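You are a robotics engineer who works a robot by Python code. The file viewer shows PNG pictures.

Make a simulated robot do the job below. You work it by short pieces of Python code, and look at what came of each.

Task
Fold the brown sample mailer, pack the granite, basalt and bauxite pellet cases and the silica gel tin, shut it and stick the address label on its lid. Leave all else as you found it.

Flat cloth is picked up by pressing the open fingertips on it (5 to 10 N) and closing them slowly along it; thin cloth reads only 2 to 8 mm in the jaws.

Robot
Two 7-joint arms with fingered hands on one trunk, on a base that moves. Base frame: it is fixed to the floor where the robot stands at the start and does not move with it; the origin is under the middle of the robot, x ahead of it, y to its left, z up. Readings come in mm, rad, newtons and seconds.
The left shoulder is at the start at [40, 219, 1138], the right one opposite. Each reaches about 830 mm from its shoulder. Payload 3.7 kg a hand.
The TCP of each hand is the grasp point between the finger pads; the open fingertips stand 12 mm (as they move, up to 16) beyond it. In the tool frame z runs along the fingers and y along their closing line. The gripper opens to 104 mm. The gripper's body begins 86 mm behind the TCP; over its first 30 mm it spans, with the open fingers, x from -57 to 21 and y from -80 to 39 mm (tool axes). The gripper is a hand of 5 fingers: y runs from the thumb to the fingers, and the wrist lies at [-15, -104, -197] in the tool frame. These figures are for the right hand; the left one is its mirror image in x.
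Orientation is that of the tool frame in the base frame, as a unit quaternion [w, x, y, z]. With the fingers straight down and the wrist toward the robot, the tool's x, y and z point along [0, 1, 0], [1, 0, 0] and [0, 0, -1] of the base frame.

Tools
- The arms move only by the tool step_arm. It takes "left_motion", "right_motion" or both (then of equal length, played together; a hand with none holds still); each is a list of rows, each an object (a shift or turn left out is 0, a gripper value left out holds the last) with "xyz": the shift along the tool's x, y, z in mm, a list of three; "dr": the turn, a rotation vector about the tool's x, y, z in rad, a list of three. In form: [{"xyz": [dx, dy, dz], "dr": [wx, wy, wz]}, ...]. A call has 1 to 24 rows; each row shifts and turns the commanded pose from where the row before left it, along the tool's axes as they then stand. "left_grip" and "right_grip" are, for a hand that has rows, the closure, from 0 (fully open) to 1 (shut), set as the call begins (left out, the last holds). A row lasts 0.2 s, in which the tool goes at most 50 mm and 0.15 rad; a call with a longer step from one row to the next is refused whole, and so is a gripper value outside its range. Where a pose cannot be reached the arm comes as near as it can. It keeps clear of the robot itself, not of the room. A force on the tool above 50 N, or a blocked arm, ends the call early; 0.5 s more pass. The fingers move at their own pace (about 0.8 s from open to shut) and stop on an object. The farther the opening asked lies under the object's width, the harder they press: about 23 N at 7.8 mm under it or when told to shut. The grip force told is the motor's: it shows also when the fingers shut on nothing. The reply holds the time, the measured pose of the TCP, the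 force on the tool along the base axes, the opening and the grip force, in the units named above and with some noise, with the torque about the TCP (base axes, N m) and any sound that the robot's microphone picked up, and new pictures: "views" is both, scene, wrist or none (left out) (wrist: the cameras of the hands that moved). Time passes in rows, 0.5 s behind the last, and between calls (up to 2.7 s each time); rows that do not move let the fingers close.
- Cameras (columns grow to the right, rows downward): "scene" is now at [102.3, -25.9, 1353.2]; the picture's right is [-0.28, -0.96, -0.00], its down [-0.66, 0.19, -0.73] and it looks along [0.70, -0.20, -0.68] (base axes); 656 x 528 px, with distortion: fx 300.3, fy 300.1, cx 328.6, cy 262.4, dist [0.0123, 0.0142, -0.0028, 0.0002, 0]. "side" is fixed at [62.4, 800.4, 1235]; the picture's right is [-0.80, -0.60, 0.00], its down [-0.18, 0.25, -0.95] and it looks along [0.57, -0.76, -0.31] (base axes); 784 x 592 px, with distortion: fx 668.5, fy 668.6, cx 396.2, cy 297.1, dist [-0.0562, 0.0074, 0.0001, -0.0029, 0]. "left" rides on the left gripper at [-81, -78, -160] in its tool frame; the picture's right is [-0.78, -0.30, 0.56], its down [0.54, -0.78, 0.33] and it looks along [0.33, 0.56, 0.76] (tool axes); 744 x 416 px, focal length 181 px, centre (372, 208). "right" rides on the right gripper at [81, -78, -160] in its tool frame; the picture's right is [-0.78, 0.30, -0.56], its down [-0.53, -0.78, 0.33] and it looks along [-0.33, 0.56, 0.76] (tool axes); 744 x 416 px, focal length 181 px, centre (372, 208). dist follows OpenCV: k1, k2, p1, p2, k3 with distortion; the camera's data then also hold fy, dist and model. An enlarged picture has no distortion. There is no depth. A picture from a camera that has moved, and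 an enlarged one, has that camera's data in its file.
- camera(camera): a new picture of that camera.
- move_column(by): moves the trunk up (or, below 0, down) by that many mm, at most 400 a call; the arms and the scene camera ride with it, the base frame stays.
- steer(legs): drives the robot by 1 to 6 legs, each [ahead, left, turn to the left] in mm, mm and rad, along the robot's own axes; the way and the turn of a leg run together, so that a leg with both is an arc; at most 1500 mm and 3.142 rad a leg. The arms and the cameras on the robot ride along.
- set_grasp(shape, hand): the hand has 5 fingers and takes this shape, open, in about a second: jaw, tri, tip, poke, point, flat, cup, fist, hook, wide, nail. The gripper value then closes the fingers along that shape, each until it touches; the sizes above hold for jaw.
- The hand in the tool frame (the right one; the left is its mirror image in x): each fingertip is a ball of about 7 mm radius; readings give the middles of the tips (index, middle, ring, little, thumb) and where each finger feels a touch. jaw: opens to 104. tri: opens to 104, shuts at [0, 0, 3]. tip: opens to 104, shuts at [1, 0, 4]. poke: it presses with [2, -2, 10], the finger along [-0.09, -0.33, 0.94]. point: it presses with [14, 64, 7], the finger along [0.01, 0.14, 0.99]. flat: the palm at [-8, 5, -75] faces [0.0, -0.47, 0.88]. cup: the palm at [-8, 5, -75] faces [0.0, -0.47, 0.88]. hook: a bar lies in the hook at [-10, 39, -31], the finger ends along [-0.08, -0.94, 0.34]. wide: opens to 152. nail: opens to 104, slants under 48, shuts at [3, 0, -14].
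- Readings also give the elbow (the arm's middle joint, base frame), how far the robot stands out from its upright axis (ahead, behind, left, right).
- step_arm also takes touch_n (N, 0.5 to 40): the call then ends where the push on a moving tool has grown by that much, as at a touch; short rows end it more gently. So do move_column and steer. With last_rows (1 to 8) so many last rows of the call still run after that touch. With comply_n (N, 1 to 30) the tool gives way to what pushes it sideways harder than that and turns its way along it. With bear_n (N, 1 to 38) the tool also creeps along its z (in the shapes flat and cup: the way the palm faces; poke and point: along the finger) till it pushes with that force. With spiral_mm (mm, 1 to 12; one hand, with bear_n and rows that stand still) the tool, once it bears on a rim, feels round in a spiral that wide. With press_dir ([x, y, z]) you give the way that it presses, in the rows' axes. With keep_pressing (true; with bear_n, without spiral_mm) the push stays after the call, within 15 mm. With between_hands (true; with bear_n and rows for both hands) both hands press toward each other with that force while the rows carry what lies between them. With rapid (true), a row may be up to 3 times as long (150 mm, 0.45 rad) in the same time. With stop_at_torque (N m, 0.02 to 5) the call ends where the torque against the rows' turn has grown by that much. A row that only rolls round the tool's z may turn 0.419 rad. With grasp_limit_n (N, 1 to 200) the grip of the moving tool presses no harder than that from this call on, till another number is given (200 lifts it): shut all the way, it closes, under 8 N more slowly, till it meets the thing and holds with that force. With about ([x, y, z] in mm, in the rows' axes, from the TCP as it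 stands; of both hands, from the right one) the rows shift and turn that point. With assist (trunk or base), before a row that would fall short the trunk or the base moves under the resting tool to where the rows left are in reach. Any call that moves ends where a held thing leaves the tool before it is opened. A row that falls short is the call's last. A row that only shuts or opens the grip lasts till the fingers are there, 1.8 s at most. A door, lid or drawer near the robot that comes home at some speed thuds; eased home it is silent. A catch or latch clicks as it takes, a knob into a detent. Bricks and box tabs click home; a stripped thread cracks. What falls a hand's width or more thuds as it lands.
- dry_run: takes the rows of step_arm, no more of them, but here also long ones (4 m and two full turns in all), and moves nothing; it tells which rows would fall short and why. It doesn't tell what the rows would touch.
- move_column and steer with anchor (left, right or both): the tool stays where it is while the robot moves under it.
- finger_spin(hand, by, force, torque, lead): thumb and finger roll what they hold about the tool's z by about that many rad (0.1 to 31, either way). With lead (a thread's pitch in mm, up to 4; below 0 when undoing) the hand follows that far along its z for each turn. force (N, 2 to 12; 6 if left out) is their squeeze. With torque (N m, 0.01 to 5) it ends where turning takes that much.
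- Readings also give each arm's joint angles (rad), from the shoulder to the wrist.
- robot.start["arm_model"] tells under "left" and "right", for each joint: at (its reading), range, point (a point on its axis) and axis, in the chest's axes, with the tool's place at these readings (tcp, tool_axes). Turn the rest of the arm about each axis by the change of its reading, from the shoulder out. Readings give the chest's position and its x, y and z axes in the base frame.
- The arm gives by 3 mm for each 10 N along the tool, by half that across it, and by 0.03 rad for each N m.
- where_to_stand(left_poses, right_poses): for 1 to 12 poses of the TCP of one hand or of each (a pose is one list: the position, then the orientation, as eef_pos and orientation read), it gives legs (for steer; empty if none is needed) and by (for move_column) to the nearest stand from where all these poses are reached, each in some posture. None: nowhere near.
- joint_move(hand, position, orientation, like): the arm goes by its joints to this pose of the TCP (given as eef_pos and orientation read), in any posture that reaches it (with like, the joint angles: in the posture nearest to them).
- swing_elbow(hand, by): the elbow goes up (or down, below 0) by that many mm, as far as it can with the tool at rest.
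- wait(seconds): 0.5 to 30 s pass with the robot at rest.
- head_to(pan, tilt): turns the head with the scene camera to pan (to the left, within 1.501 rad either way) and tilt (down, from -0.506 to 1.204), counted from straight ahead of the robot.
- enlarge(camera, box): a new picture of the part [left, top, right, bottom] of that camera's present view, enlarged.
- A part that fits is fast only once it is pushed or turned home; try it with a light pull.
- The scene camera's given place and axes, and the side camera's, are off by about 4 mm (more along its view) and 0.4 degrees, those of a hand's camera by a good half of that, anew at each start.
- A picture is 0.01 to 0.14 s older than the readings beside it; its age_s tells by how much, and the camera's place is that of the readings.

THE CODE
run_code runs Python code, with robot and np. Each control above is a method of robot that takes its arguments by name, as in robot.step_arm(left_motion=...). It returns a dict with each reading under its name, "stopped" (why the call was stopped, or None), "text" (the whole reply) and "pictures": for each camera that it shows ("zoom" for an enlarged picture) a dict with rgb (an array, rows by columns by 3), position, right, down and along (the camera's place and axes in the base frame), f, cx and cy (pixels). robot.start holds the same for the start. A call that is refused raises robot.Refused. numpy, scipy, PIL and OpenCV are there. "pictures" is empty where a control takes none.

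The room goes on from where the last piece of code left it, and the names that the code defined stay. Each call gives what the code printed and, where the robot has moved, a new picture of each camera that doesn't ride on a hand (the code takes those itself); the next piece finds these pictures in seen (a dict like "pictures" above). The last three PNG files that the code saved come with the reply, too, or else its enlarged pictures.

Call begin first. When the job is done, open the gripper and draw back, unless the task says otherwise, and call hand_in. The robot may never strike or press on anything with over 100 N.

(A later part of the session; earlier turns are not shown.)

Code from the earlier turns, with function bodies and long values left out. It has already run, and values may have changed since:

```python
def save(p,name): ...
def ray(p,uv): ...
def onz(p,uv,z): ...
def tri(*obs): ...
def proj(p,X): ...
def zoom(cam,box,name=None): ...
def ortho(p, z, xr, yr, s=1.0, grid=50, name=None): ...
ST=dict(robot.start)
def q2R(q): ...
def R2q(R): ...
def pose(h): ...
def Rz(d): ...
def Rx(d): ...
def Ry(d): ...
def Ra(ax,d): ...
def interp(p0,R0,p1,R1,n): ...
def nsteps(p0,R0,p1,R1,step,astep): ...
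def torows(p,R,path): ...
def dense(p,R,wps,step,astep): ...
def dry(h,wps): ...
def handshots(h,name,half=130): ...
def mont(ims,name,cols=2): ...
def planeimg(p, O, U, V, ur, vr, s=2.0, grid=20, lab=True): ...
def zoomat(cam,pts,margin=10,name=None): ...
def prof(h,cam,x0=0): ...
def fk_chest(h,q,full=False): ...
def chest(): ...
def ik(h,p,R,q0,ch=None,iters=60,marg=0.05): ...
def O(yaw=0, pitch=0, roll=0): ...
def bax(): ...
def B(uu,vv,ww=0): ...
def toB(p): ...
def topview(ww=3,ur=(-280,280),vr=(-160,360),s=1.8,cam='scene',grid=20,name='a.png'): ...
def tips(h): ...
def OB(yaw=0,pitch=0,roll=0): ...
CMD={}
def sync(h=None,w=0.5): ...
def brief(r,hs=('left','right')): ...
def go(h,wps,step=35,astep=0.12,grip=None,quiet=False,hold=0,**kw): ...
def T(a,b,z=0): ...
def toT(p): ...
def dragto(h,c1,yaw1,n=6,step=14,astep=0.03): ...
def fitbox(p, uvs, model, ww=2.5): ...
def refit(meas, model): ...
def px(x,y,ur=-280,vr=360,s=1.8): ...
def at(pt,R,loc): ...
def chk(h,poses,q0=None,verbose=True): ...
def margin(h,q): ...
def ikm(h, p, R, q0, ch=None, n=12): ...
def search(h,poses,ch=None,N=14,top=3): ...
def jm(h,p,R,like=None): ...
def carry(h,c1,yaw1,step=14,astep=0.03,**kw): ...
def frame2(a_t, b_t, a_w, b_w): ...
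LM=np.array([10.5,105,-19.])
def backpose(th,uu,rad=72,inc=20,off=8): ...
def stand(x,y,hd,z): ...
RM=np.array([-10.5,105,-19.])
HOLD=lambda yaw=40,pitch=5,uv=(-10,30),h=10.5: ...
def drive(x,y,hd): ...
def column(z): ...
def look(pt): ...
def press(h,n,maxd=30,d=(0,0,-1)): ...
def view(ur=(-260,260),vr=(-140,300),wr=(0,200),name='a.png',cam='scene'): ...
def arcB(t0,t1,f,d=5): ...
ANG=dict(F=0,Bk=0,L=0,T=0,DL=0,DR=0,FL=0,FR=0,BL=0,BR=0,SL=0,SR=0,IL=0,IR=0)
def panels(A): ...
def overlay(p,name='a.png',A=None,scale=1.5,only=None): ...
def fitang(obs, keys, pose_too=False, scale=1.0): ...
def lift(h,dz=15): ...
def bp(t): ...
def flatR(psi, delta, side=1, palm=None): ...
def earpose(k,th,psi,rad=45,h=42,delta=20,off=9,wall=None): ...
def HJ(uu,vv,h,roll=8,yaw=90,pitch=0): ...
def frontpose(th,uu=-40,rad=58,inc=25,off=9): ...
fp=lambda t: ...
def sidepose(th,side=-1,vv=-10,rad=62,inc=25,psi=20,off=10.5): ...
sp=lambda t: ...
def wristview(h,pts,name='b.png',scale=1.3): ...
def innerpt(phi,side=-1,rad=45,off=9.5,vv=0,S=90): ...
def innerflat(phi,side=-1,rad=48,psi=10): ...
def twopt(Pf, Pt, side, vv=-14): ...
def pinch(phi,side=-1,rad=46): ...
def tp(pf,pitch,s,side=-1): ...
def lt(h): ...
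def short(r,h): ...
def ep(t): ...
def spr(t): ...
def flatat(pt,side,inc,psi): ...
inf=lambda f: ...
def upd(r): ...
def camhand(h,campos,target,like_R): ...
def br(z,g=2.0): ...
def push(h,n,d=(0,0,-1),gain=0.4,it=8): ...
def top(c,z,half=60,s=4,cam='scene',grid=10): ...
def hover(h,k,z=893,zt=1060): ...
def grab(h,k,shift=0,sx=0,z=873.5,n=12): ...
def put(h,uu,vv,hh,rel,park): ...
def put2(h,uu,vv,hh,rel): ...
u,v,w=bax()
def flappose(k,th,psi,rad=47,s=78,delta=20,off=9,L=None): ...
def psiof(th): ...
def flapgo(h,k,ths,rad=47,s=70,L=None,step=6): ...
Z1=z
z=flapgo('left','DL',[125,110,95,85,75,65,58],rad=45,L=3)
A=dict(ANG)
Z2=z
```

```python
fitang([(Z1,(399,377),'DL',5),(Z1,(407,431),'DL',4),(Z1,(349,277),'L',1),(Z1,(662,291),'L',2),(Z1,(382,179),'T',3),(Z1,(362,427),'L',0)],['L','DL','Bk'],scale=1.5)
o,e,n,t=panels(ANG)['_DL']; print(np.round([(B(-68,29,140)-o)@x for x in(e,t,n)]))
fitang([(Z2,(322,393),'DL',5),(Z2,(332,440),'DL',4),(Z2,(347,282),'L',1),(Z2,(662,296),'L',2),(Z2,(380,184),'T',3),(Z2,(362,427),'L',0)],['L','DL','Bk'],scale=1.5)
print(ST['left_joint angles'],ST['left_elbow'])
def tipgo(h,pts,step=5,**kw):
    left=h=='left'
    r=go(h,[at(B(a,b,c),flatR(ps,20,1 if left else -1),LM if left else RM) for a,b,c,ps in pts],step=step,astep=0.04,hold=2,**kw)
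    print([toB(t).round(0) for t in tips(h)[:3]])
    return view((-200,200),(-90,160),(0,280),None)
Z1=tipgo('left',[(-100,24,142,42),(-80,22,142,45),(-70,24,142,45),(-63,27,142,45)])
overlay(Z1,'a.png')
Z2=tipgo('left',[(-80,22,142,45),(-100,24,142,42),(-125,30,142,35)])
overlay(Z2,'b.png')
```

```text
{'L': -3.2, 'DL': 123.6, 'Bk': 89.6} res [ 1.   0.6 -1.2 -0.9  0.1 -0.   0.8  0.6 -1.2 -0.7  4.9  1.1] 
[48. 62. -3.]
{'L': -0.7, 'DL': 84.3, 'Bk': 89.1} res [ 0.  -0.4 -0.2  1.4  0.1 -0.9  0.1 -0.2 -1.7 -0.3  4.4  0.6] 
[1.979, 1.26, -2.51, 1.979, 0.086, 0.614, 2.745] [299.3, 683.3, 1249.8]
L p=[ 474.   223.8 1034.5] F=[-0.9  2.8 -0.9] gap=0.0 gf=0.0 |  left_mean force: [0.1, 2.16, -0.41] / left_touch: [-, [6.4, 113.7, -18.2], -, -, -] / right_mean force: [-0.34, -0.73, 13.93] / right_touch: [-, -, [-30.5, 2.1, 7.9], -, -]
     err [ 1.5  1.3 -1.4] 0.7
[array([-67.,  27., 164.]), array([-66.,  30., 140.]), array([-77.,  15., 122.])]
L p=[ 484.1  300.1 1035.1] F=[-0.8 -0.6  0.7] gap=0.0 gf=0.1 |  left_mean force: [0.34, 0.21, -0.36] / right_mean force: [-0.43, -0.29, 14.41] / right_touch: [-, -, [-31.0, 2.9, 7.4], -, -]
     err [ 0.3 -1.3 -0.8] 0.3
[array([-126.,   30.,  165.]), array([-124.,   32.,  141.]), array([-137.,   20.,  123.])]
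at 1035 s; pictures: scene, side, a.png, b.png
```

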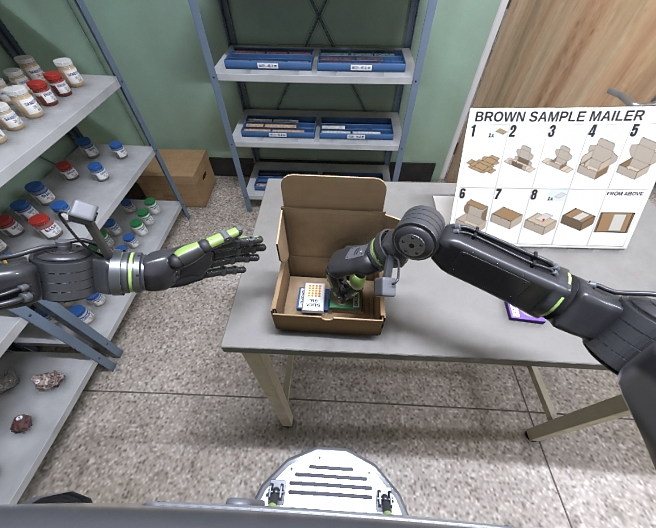

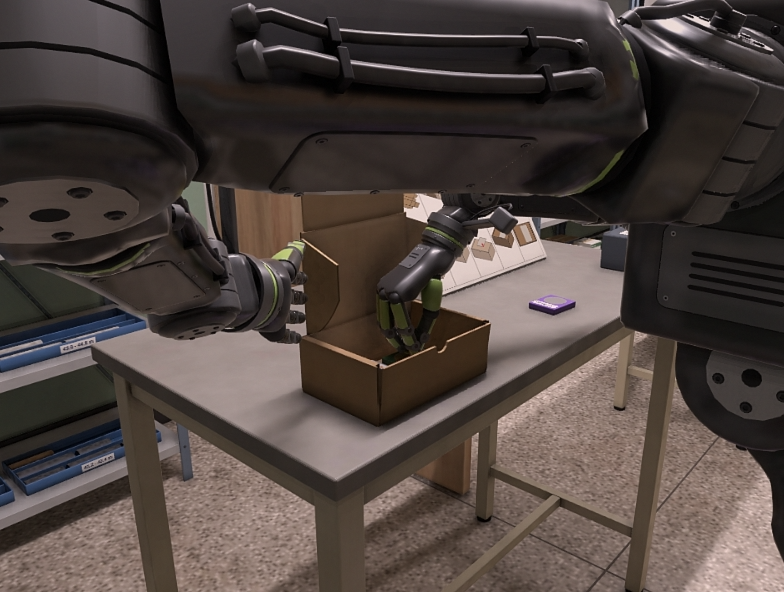

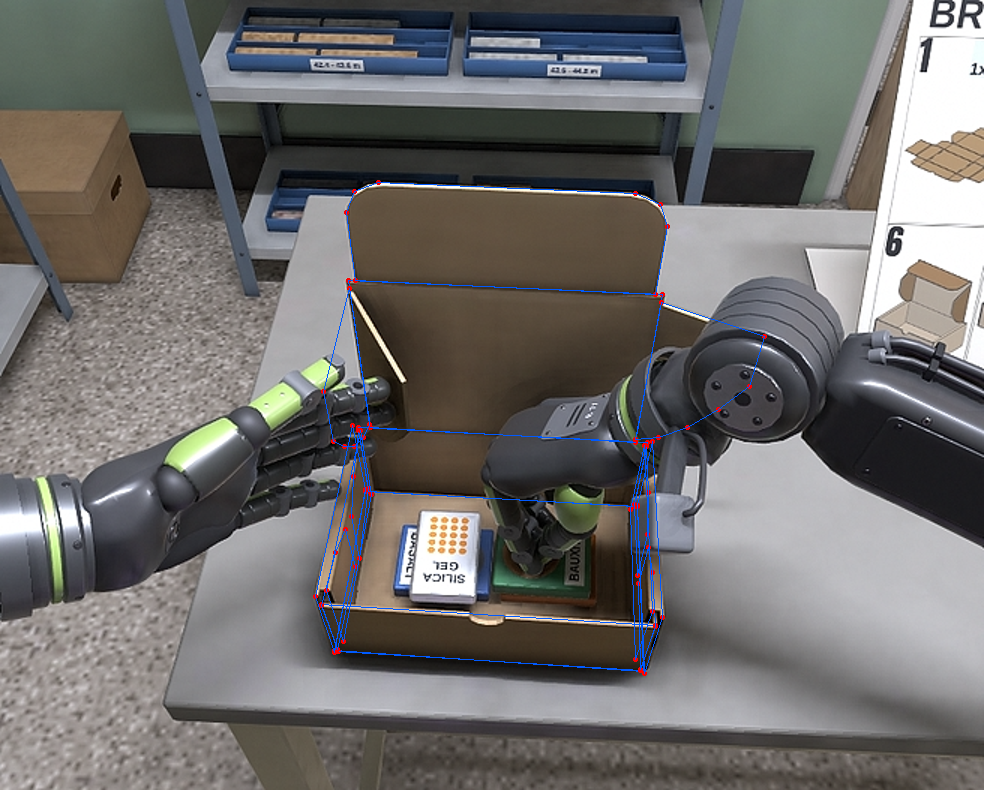

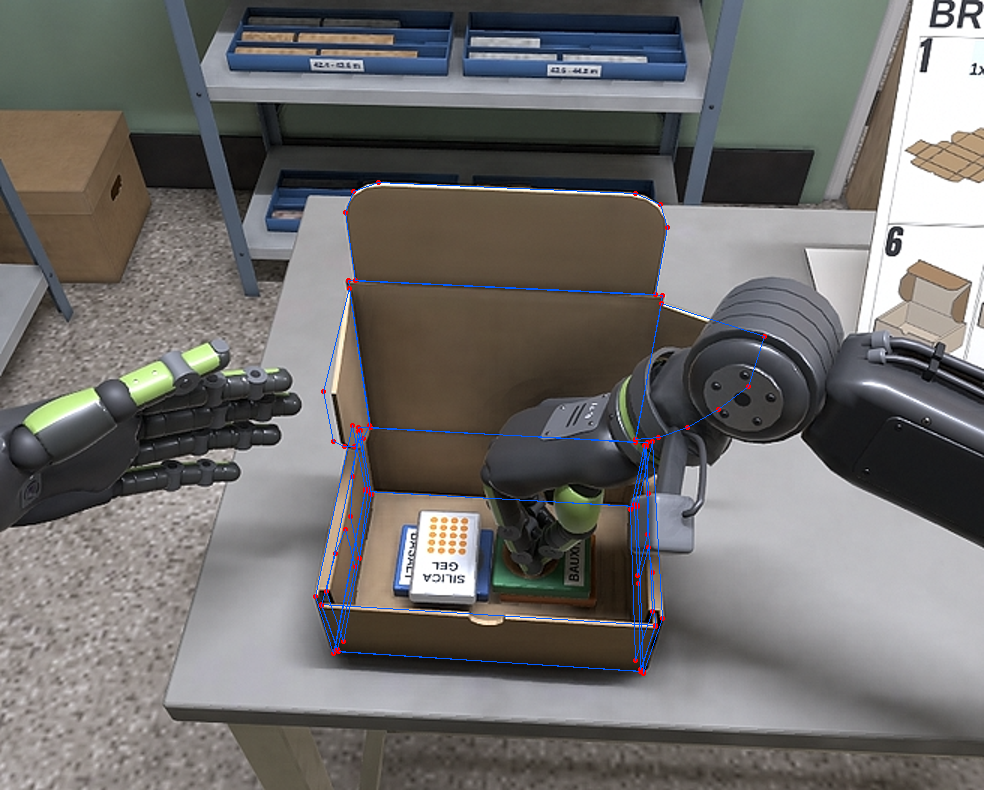

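```python
fitang([(Z2,(334,393),'DL',5),(Z2,(343,441),'DL',4),(Z2,(348,282),'L',1),(Z2,(662,295),'L',2),(Z2,(380,184),'T',3)],['L','DL'],scale=1.5)
p,R=CMD['left']
r=go('left',[(p-120*u-10*v+60*w,R)],step=25,quiet=True)
lift('right',16)
r=go('right',[HJ(35,-10,130,5,70),HJ(130,-50,190,5,60),(B(300,-60,230),OB(25))],step=25,quiet=True)
print(ST['left_joint angles'])
PPl=[(B(-230,-60,230),OB(-10)),(B(-150,-70,200),OB(0)),(B(-25,-40,170),OB(0)),(B(-25,8,120),OB(0)),(B(-25,8,38),OB(0))]
dry('left',PPl); print(chk('left',PPl))
res=search('left',PPl)
```

```text
{'L': -0.6, 'DL': 89.7} res [-0.1 -0.   0.   1.1  0.3 -0.9  0.4  0.3 -1.  -0.6] 
L p=[ 486.6  342.9 1056.1] F=[ 0.7 -0.4  0.5] gap=0.0 gf=0.1 |  left hand out of reach, approached as far as the arm can: row 3 (row 3: joint 3, 7 at its end (1 is at the shoulder); short by 19.0 mm and 0.0 rad) / right_touch: [-, -, [-30.7, 2.3, 7.7], -, -]
     err [ -0.7 -78.9 -39.8] 0.6
[2.14, 1.459, -2.539, 2.019, -0.169, 0.646, 3.018]
left hand would fall short: row 1, 2, 3, 4, 5 (row 1: joint 3, 7 at its end (1 is at the shoulder); short by 69.0 mm and 1.344 rad; another posture of the arm reaches the last pose; with assist the robot looks for a place from which the rows are in reach)
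left fingertips at the last pose, as now bent (base frame): [[647.0, 168.0, 922.0], [658.0, 188.0, 916.0], [652.0, 212.0, 921.0], [633.0, 236.0, 933.0], [603.0, 143.0, 944.0]]
[ 506.  399. 1090.] e=0.522 [ 2.55  1.35 -2.52  1.89 -1.09  0.89  2.95] elbow [ 252.  702. 1271.]
[ 488.  321. 1060.] e=0.747 [ 2.28  1.15 -2.52  1.89 -0.86  0.54  2.95] elbow [ 310.  673. 1294.]
[ 503.  193. 1030.] e=0.000 [ 2.6  -0.04 -2.52  2.26  1.22 -0.6   2.27] elbow [ 339.  361. 1477.]
[551. 188. 980.] e=0.000 [ 2.31  0.04 -2.51  2.09  1.07 -0.72  2.21] elbow [ 409.  380. 1416.]
[551. 188. 898.] e=0.000 [ 2.02  0.06 -2.52  2.01  0.82 -0.87  2.33] elbow [ 457.  382. 1336.]
[ 2.016  0.064 -2.515  2.014  0.817 -0.873  2.325]
at 1041 s; pictures: scene, side
```

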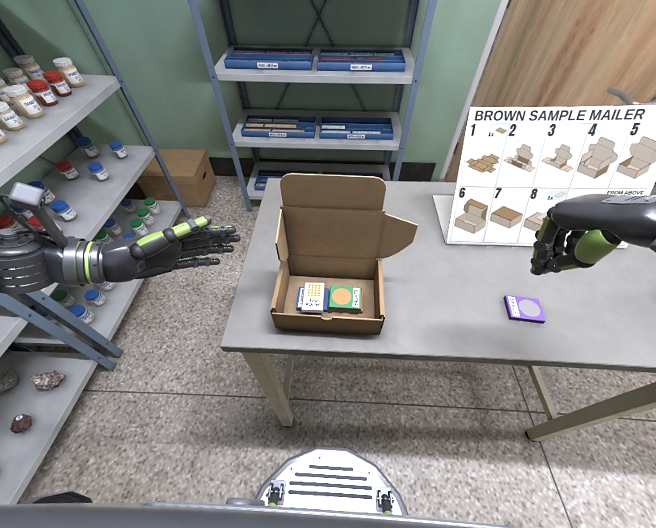

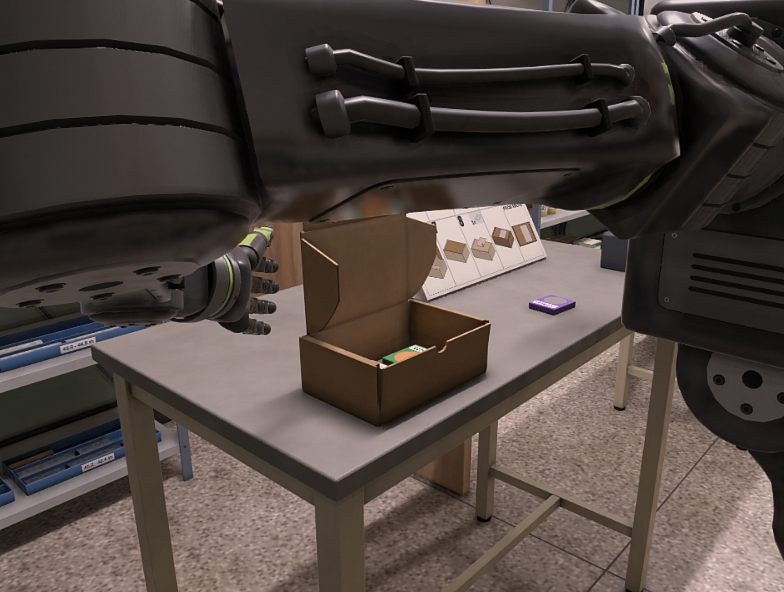

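```python
upd(robot.set_grasp(shape='jaw',hand='left')); sync()
r=go('left',[(None,None)],grip=1.0,hold=4,quiet=True)
r=go('right',[(B(340,-60,250),OB(25))],step=25,quiet=True)
r=drive(-5,280,-5.5)
r=jm('left',(450,520,1110),O(-10),like=[1.31,0.92,-1.1,2.11,0.99,-1.58,1.06])
```

```text
L p=[ 373.8  438.1 1056.4] F=[-0.5 -0.1 -0.4] gap=0.2 gf=22.6 | R p=[ 328.3  -72.3 1109.7] F=[-0.6 -0.7  1.2] gap=0.0 gf=23.5 |  
[-6.5, 274.7, -0.091] [-5.9, 278.7, 1213.1] [431.0, 307.0, 602.0, 603.0]
L p=[ 450.6  520.8 1111. ] F=[-0.1  0.2  0.4] gap=0.2 gf=23.0 |  
   q [1.351, 1.265, -0.956, 2.196, 1.278, -1.492, 0.794]
at 1055 s; pictures: scene, side
```

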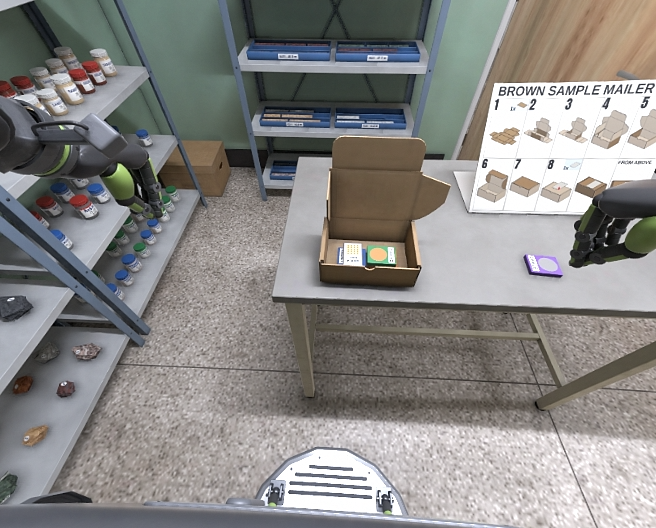

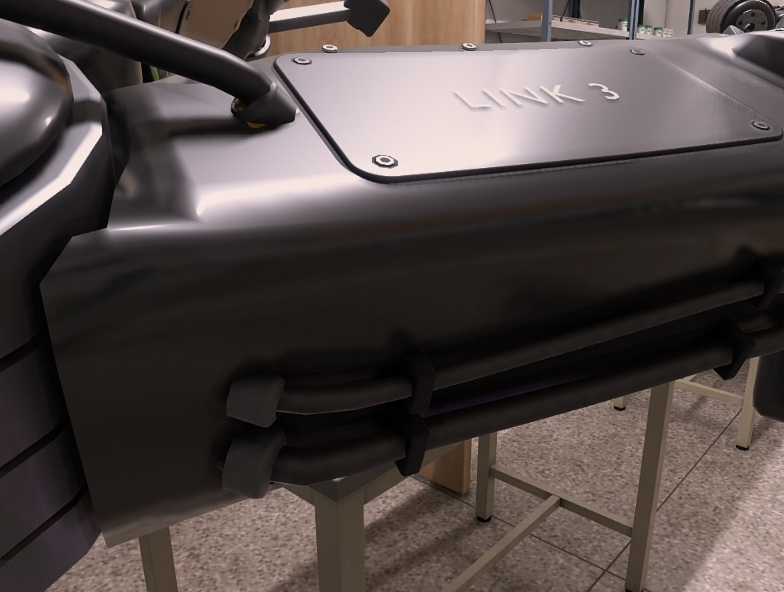

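```python
r=go('right',[((420,-40,1110),O(20))],step=25,quiet=True)
r=drive(88,180,-5.5)
look(B(0,30,100))
upd(robot.set_grasp(shape='flat',hand='right')); sync()
r=go('right',[(None,None)],grip=0.0,hold=1,quiet=True)
PPl=[(B(-150,-60,220),OB(0)),(B(-25,-50,190),OB(0)),(B(-25,0,130),OB(0)),(B(-25,6,60),OB(0))]
dry('left',PPl); chk('left',PPl)
p1,R1=flappose('DR',-20,15,s=70); 
pre=[(p1+150*u-10*v+30*w,R1),(p1+70*u,R1)]
PPr=pre+[(p1,R1)]+[flappose('DR',t,psiof(t),s=70) for t in(0,45,90,135)]
dry('right',PPr); chk('right',PPr)
z=view((-200,200),(-90,160),(0,280),None); overlay(z,'a.png')
```

```text
L p=[ 548.2  422.7 1109.4] F=[-0.4  0.4  0.1] gap=0.2 gf=23.5 | R p=[ 515.4 -135.7 1108.2] F=[-0.6 -0.4  0.6] gap=0.0 gf=23.1 |  
[91.6, 184.0, -0.102] [93.0, 181.3, 1212.8] [506.0, 306.0, 589.0, 585.0]
every row is in reach
left fingertips at the last pose, as now bent (base frame): [[553.0, 181.0, 915.0], [552.0, 197.0, 916.0], [555.0, 214.0, 919.0], [559.0, 229.0, 931.0], [547.0, 188.0, 918.0]]
[ 497.  320. 1080.] e=0.001 [ 1.38  0.94 -1.07  2.41  1.1  -1.75  1.29] elbow [ 374.  623. 1183.]
[ 493.  194. 1050.] e=0.000 [ 1.39  0.47 -1.26  2.25  0.91 -1.9   1.53] elbow [ 451.  497. 1165.]
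[543. 189. 990.] e=0.000 [ 1.29  0.5  -1.36  2.09  0.74 -1.69  1.43] elbow [ 442.  505. 1137.]
[549. 188. 920.] e=0.000 [ 1.18  0.51 -1.46  2.02  0.58 -1.56  1.45] elbow [ 430.  507. 1104.]
every row is in reach
right fingertips at the last pose, as now bent (base frame): [[560.0, 95.0, 1031.0], [564.0, 94.0, 1006.0], [550.0, 86.0, 989.0], [520.0, 74.0, 977.0], [529.0, 80.0, 1073.0]]
[ 494. -156. 1069.] e=0.000 [ 0.88  1.08 -0.78  1.2   2.46 -1.58  0.13] elbow [ 216. -323. 1121.]
[ 513.  -77. 1039.] e=0.000 [ 0.84  0.99 -0.82  1.35  2.41 -1.37  0.18] elbow [ 231. -309. 1099.]
[ 521.   -8. 1039.] e=0.000 [ 0.85  0.91 -0.87  1.48  2.34 -1.2   0.29] elbow [ 248. -295. 1088.]
[ 505.  -12. 1040.] e=0.000 [ 0.81  0.97 -0.85  1.55  2.36 -1.18  0.29] elbow [ 233. -304. 1091.]
[ 467.   17. 1041.] e=0.001 [ 0.65  1.15 -0.83  1.91  2.33 -0.81  0.41] elbow [ 178. -330. 1108.]
[ 451.   80. 1041.] e=0.000 [ 0.88  1.24 -1.27  2.29  1.43 -0.22  1.4 ] elbow [ 177. -340. 1142.]
[ 464.  120. 1041.] e=0.000 [ 0.75  1.07 -1.11  2.31  0.84 -0.39  1.95] elbow [ 203. -318. 1095.]
at 1062 s; pictures: scene, side, a.png
```

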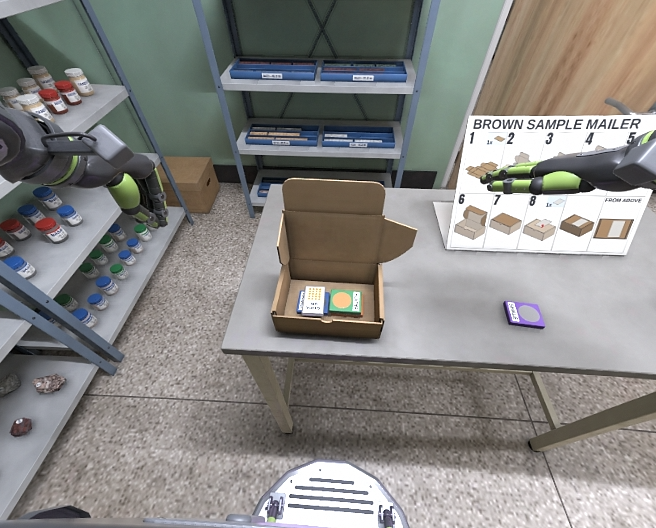

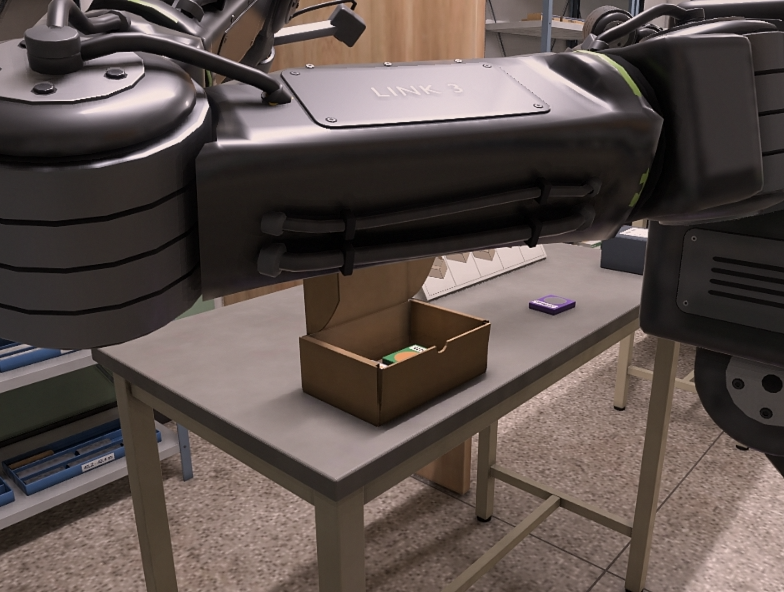

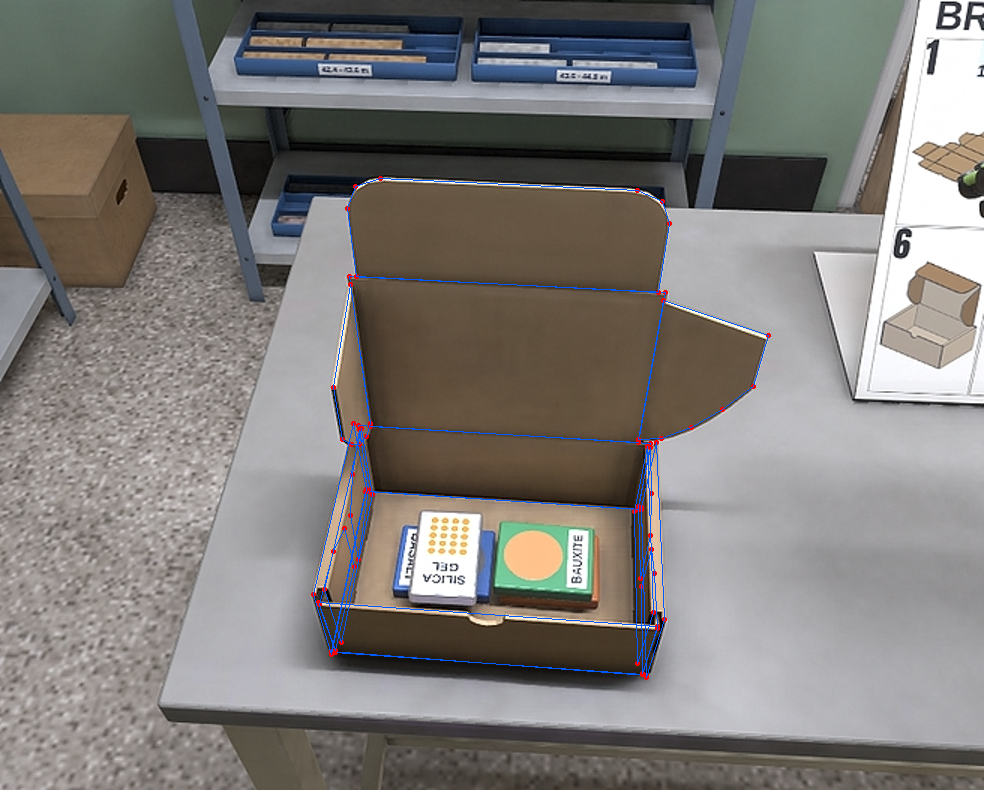

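```python
r=go('left',PPl,step=22,quiet=True); sync('left')
r=press('left',14,maxd=32)
print(toB(pose('left')[0]))
r=go('right',pre+[(p1,R1)],step=25,astep=0.1); sync('right')
z=flapgo('right','DR',[-15,0,10,20,30,40,50],rad=48)
A=dict(ANG); A['DR']=35; A['L']=8; overlay(z,'a.png',A)
```

```text
L p=[549.  187.9 898.8] F=[0.5 0.1 0.5] gap=0.2 gf=23.3 |  stopped in row 12 (left hand): the force on the tool changed by as much as was asked; the commanded pose now lies on the row's line, as far along as the tool got
     err [-0.4  0.2 13.5] 0.2
L p=[550.7 187.3 898.6] F=[0.2 0.1 8.8] gap=0.2 gf=23.3 |  
     err [ 1.7 -0.6  5.8] 0.4
L p=[551.2 187.3 898.5] F=[ 0.1  0.7 13.2] gap=0.2 gf=23.2 |  
     err [ 2.2 -0.6  7.7] 0.6
L p=[549.9 188.5 897.7] F=[-0.3  2.5 13.2] gap=0.2 gf=22.9 |  left_mean force: [0.02, 1.47, 13.84] / right_mean force: [-0.14, -0.03, -0.16]
[-25.428   6.824  37.7  ]
R p=[ 520.    -7.4 1039.2] F=[-1.2  0.5  0.2] gap=96.2 gf=0.1 |  
     err [-1.1  0.3 -0.1] 0.1
R p=[ 463.2   21.3 1039.7] F=[ 0.1 -2.  -0.8] gap=0.0 gf=0.1 |  left_mean force: [0.08, 1.39, 12.85] / right_mean force: [1.01, -1.53, -0.4] / right_touch: [[12.3, 92.4, -18.2], -, [-32.0, 94.4, -16.7], -, -]
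     err [ 0.7 -1.3 -1. ] 0.5
[array([133.,  37., 171.]), array([132.,  41., 145.]), array([145.,  32., 129.])]
at 1083 s; pictures: scene, side, a.png
```

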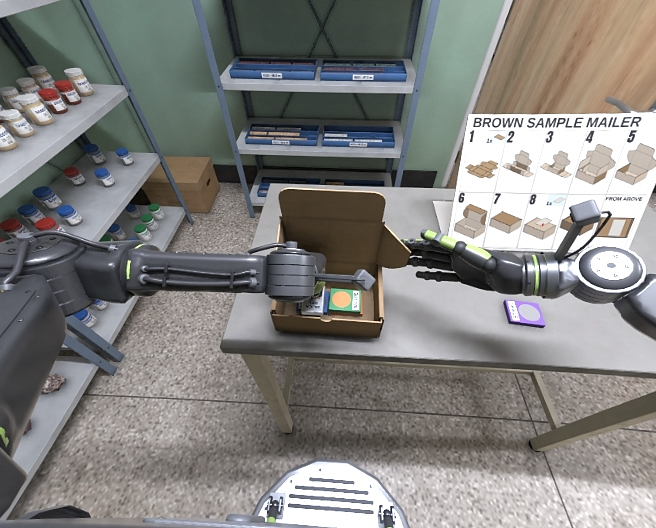

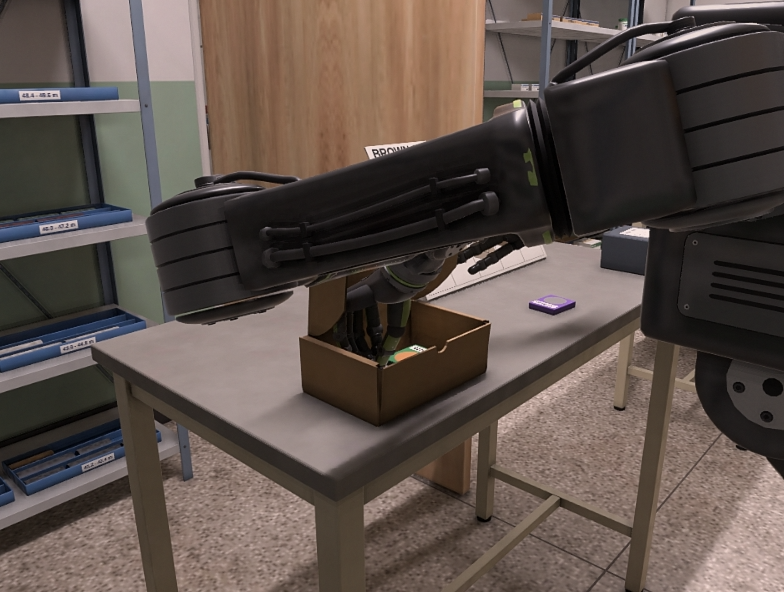

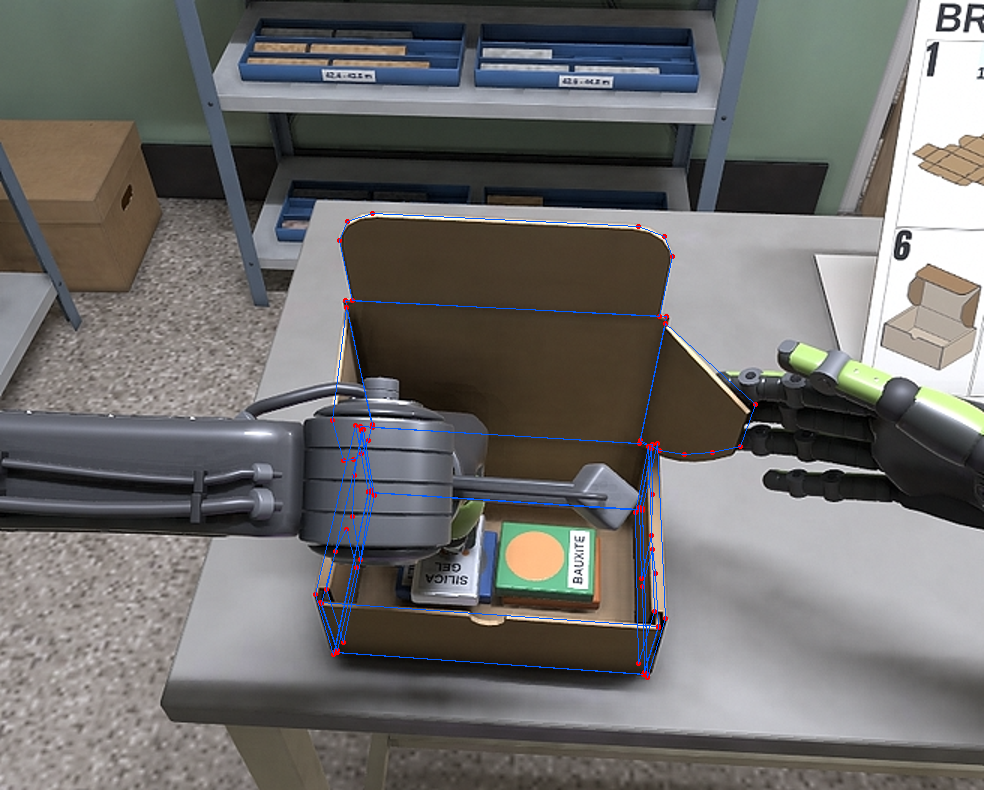

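```python
z=flapgo('right','DR',[50,60,70,80,90,100,110,118],rad=44,L=5)
A=dict(ANG); A['DR']=118; A['L']=4; overlay(z,'a.png',A); Z1=z
```

```text
R p=[ 452.6  102.1 1036. ] F=[-0.8 -1.8  1.3] gap=0.0 gf=0.0 |  left_mean force: [-0.06, 1.19, 13.12] / right_mean force: [-0.54, -1.93, 0.77] / right_touch: [-, [-7.3, 112.2, -17.6], -, -, -]
     err [ 1.1 -3.1 -0.6] 0.6
[array([ 85.,  18., 166.]), array([ 84.,  22., 141.]), array([ 94.,  10., 126.])]
at 1088 s; pictures: scene, side, a.png
```

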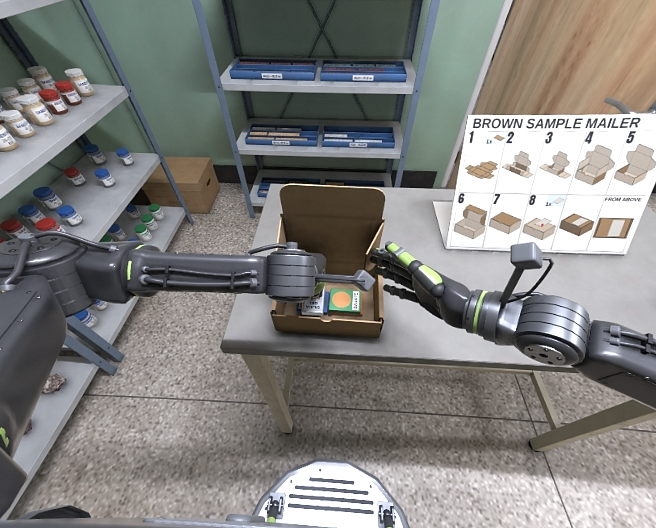

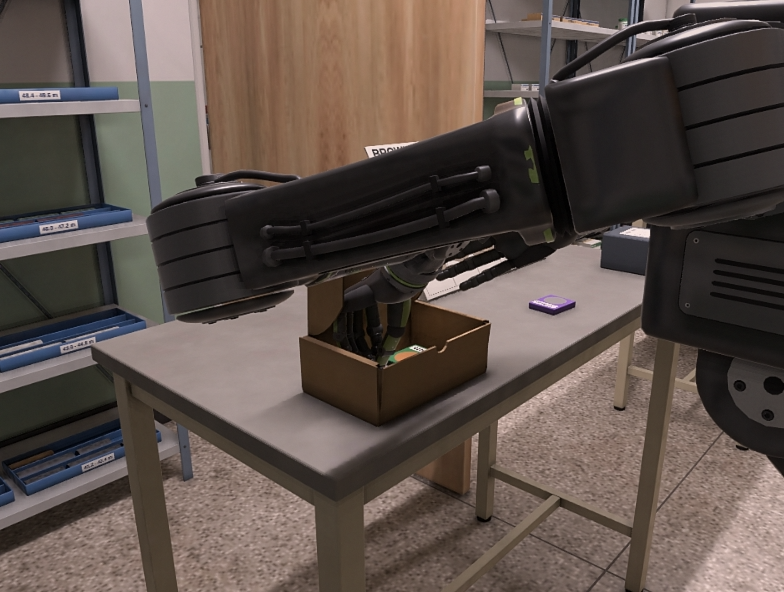

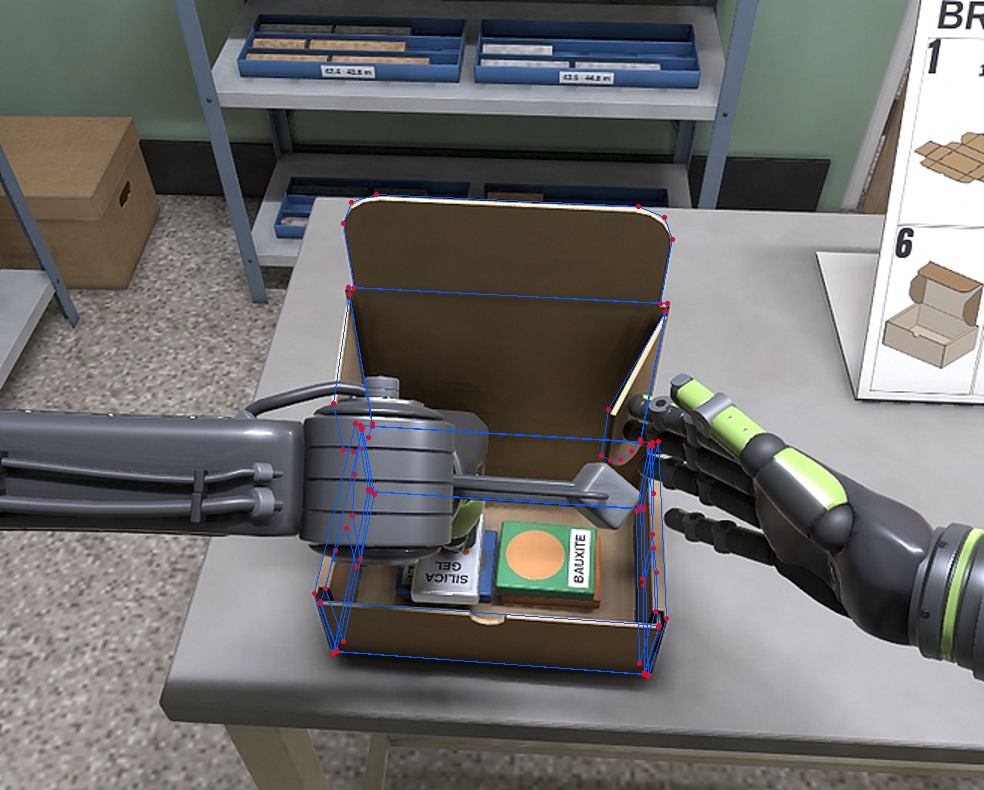

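```python
p,R=CMD['right']; t0=toB(p+R@np.array(RM)); print(t0)
Z1=tipgo('right',[(t0[0]-4,t0[1]+1.5,t0[2],45),(t0[0]-8.5,t0[1]+4,t0[2],45)],step=2.5)
A=dict(ANG); A['DR']=127; A['L']=2; overlay(Z1,'a.png',A)
Z2=tipgo('right',[(85,20,142,44),(105,22,142,40),(130,30,142,33)])
A=dict(ANG); A['DR']=88; A['L']=2; overlay(Z2,'b.png',A)
```

```text
[ 79.29   19.571 142.692]
R p=[ 456.   112.6 1035.7] F=[-0.4 -2.   0. ] gap=0.0 gf=0.0 |  left_mean force: [0.04, 1.11, 12.95] / right_mean force: [-1.08, -2.1, 0.41] / right_touch: [-, [-5.8, 114.9, -18.6], -, -, -]
     err [-0.8 -2.2 -0.9] 0.6
[array([ 76.,  20., 165.]), array([ 75.,  24., 142.]), array([ 84.,  12., 125.])]
R p=[ 453.5   32.3 1035.9] F=[ 1.1  0.3 -0.9] gap=0.0 gf=0.0 |  left_mean force: [-0.21, 0.76, 12.95] / right_mean force: [-0.05, 0.06, 0.04]
     err [-0.3 -1.8 -0. ] 0.2
[array([134.,  28., 165.]), array([132.,  31., 142.]), array([144.,  21., 125.])]
at 1095 s; pictures: scene, side, a.png, b.png
```

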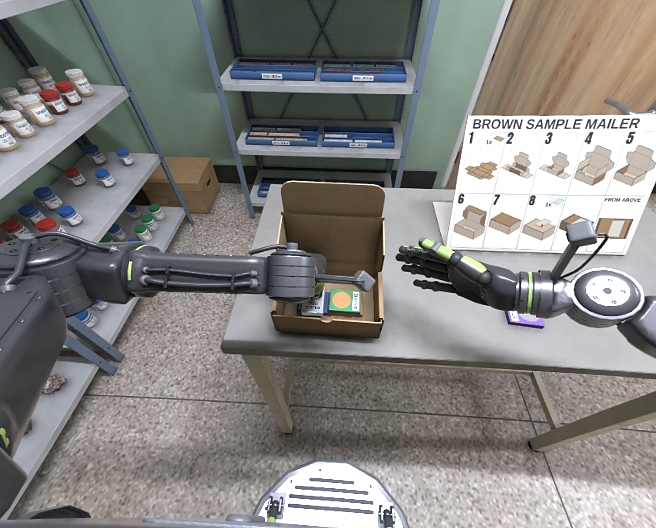

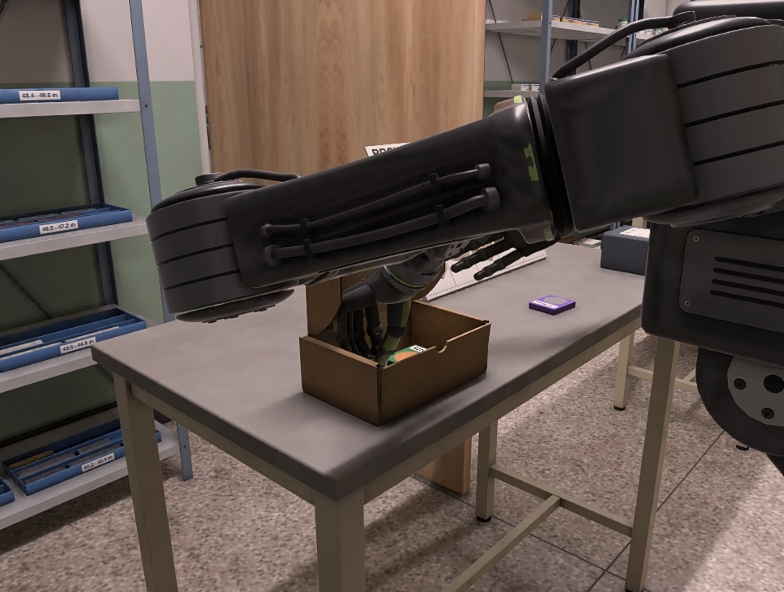

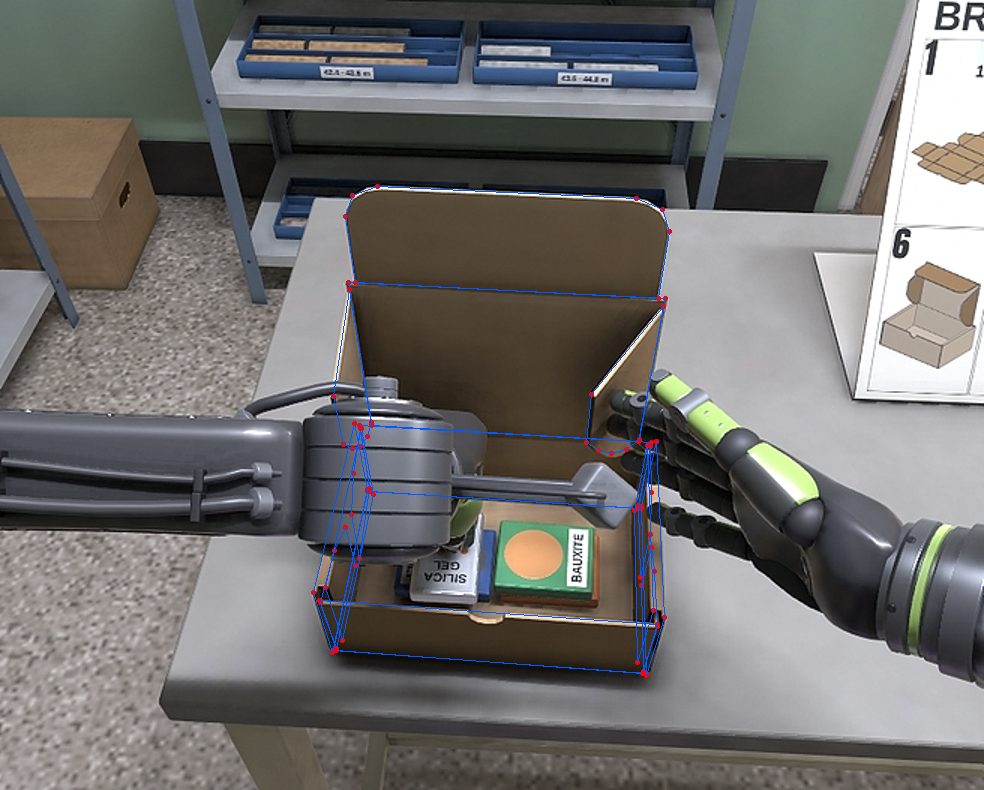

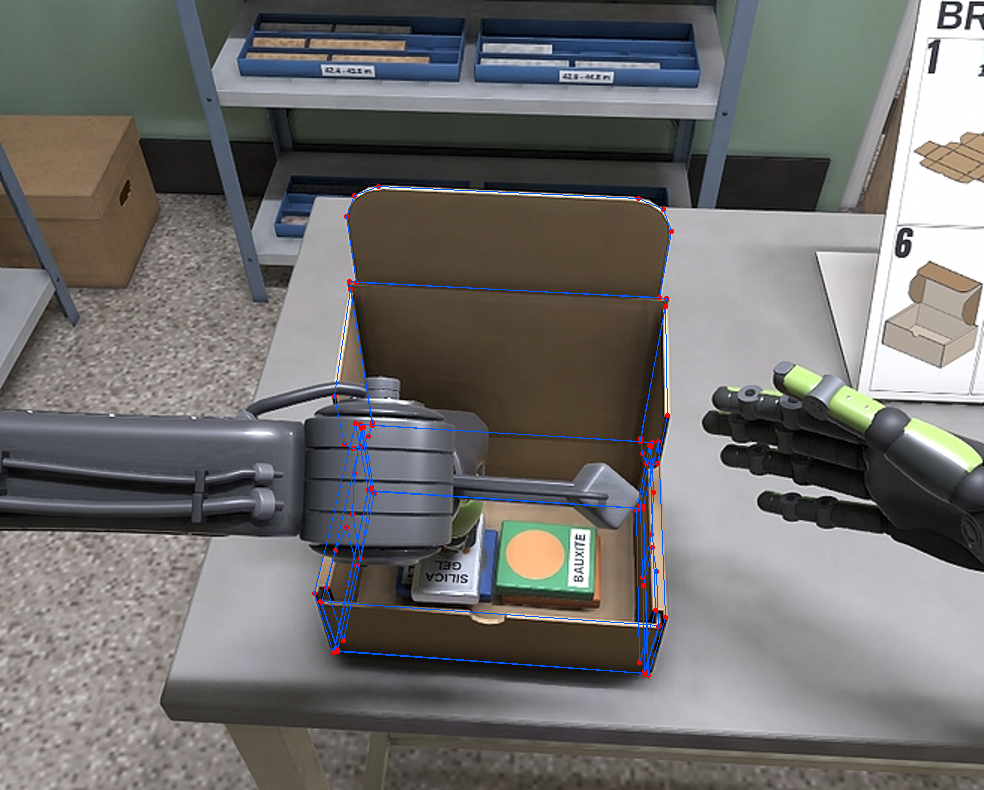

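```python
lift('left',16)
r=go('left',[(B(-25,0,130),OB(0)),(B(-25,-50,190),OB(0)),(B(-150,-60,220),OB(0)),(B(-260,-30,230),OB(-25))],step=22,quiet=True)
p,R=CMD['right']
r=go('right',[(p+60*u+40*w,R)],step=25,quiet=True)
upd(robot.set_grasp(shape='jaw',hand='right')); upd(robot.set_grasp(shape='poke',hand='left')); sync()
r=go('right',[(None,None)],grip=1.0,hold=4,quiet=True)
r=go('right',[(B(260,-40,240),OB(15))],step=25,quiet=True)
print(ST['right_joint angles'],ST['left_joint angles'],ST['left_fingertips'],ST['right_fingertips'],ST['trunk travel left (down, up)'])
z=view((-200,200),(-90,160),(0,280),None); A=dict(ANG); A['DR']=88; A['L']=2; overlay(z,'a.png',A); Z2=z
def B2(a,b,c): return B(a+4,b+3.5,c)
def tuckpt(phi,T,a,off,hv=66.5,hh=76):
    ph,ps=np.radians([phi,phi+T])
    return np.array([hv-130*np.sin(ph)-a*np.sin(ps)+off*np.cos(ps), hh+130*np.cos(ph)+a*np.cos(ps)+off*np.sin(ps)])
RT=np.array([-5,3,3.5])
def pushpose(vh,pitch,uu=-10,yaw=5): return at(B2(uu,vh[0],vh[1]),OB(yaw,pitch),RT)
PP=[pushpose((110,250),0),pushpose(tuckpt(0,0,50,20),0),pushpose(tuckpt(45,0,50,12),5),pushpose(tuckpt(91,0,50,9),25),pushpose(tuckpt(85,80,50,9),55),pushpose(tuckpt(62,103,50,9),50),pushpose(tuckpt(80,0,-15,9),15)]
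for bx,by,cz in[(10,180,1217),(10,180,1280),(10,240,1250),(-10,220,1217)]:
    ch=(np.array([bx,by,cz*1.0]),chest()[1]); q=np.array([1.2,0.3,-1.1,1.6,0.7,-1.7,1.1]); print(bx,by,cz)
    for P_ in PP:
        q,e,el=ikm('right',P_[0],P_[1],q,ch,3); print('  %.3f'%e,np.round(q,2),np.round(el),np.round(P_[0]+P_[1]@[-15,-104,-197]))
```

```text
[1.21, 1.19, -0.82, 2.313, 1.279, -1.51, 0.777] [1.456, 1.391, -1.19, 2.149, 1.494, -1.194, 0.344] [[-1.7, 0.9, 3.2], [9.1, -3.8, -47.2], [25.1, -8.3, -55.3], [38.1, -8.5, -61.5], [-5.2, -3.1, -40.9]] [[6.1, -0.3, 2.9], [-10.2, 2.3, 3.4], [-27.2, 3.4, -0.2], [-43.4, 5.3, -11.9], [-1.1, 4.4, -1.8]] [-453.0, 18.0]
10 180 1217
  0.000 [ 1.6  -0.01 -1.24  0.95  0.92 -1.42  0.84] [ 344.  -48. 1233.] [ 547.  150. 1310.]
  0.001 [ 1.67  0.06 -1.38  1.1   1.04 -1.42  0.96] [ 341.  -69. 1253.] [ 523.  153. 1316.]
  0.000 [ 1.75  0.23 -1.61  1.84  1.01 -1.51  1.57] [ 329. -122. 1274.] [ 368.  169. 1262.]
  0.000 [ 1.37  0.14 -1.92  2.09  0.21 -1.8   1.95] [ 332.  -96. 1148.] [ 250.  177. 1078.]
  0.000 [ 1.07  0.1  -2.13  1.78 -0.57 -1.89  1.99] [ 298.  -81. 1057.] [235. 175. 929.]
  0.000 [ 1.04  0.21 -1.87  1.93 -0.55 -1.77  1.74] [ 290. -112. 1055.] [252. 173. 998.]
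  0.000 [ 1.22  0.23 -1.51  1.9   0.33 -1.62  1.5 ] [ 315. -123. 1113.] [ 344.  169. 1131.]
10 180 1280
  0.000 [ 1.48  0.01 -1.27  1.01  0.83 -1.35  0.89] [ 343.  -55. 1257.] [ 547.  150. 1310.]
  0.000 [ 1.53  0.07 -1.37  1.16  0.91 -1.37  1.  ] [ 343.  -75. 1272.] [ 523.  153. 1316.]
  0.000 [ 1.56  0.23 -1.62  1.85  0.81 -1.52  1.59] [ 334. -123. 1277.] [ 368.  169. 1262.]
  0.000 [ 1.13  0.17 -1.91  1.97 -0.03 -1.73  1.87] [ 305. -104. 1142.] [ 250.  177. 1078.]
  0.000 [ 0.85  0.12 -2.05  1.56 -0.76 -1.74  2.01] [ 256.  -84. 1066.] [235. 175. 929.]
  0.000 [ 0.82  0.22 -1.79  1.76 -0.75 -1.62  1.75] [ 247. -113. 1064.] [252. 173. 998.]
  0.000 [ 0.93  0.22 -1.39  1.81  0.07 -1.54  1.35] [ 274. -115. 1096.] [ 344.  169. 1131.]
10 240 1250
  0.000 [ 1.5   0.16 -1.22  1.12  0.88 -1.4   0.82] [ 338.  -43. 1236.] [ 547.  150. 1310.]
  0.001 [ 1.56  0.23 -1.33  1.26  0.97 -1.4   0.93] [ 333.  -63. 1254.] [ 523.  153. 1316.]
  0.000 [ 1.61  0.42 -1.57  1.97  0.88 -1.51  1.5 ] [ 312. -120. 1262.] [ 368.  169. 1262.]
  0.000 [ 1.14  0.4  -1.84  2.17 -0.06 -1.7   1.77] [ 286. -111. 1122.] [ 250.  177. 1078.]
  0.000 [ 0.84  0.36 -1.94  1.79 -0.87 -1.66  1.92] [ 238.  -95. 1043.] [235. 175. 929.]
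  0.000 [ 0.78  0.44 -1.67  1.97 -0.78 -1.53  1.66] [ 222. -116. 1040.] [252. 173. 998.]
  0.000 [ 0.98  0.4  -1.34  1.98  0.17 -1.54  1.32] [ 266. -111. 1088.] [ 344.  169. 1131.]
-10 220 1217
  0.000 [ 1.59  0.04 -1.2   0.9   0.91 -1.38  0.73] [ 323.  -24. 1230.] [ 547.  150. 1310.]
  0.001 [ 1.64  0.11 -1.32  1.06  1.01 -1.4   0.85] [ 320.  -47. 1244.] [ 523.  153. 1316.]
  0.000 [ 1.68  0.34 -1.55  1.85  0.96 -1.5   1.45] [ 300. -117. 1253.] [ 368.  169. 1262.]
  0.000 [ 1.26  0.33 -1.8   2.13  0.09 -1.71  1.78] [ 288. -111. 1120.] [ 250.  177. 1078.]
  0.000 [ 0.97  0.29 -1.97  1.82 -0.74 -1.71  1.9 ] [ 248.  -98. 1036.] [235. 175. 929.]
  0.000 [ 0.91  0.37 -1.69  1.97 -0.65 -1.59  1.64] [ 235. -118. 1031.] [252. 173. 998.]
  0.000 [ 1.13  0.34 -1.38  1.91  0.29 -1.56  1.35] [ 274. -114. 1090.] [ 344.  169. 1131.]
at 1113 s; pictures: scene, side, a.png
```

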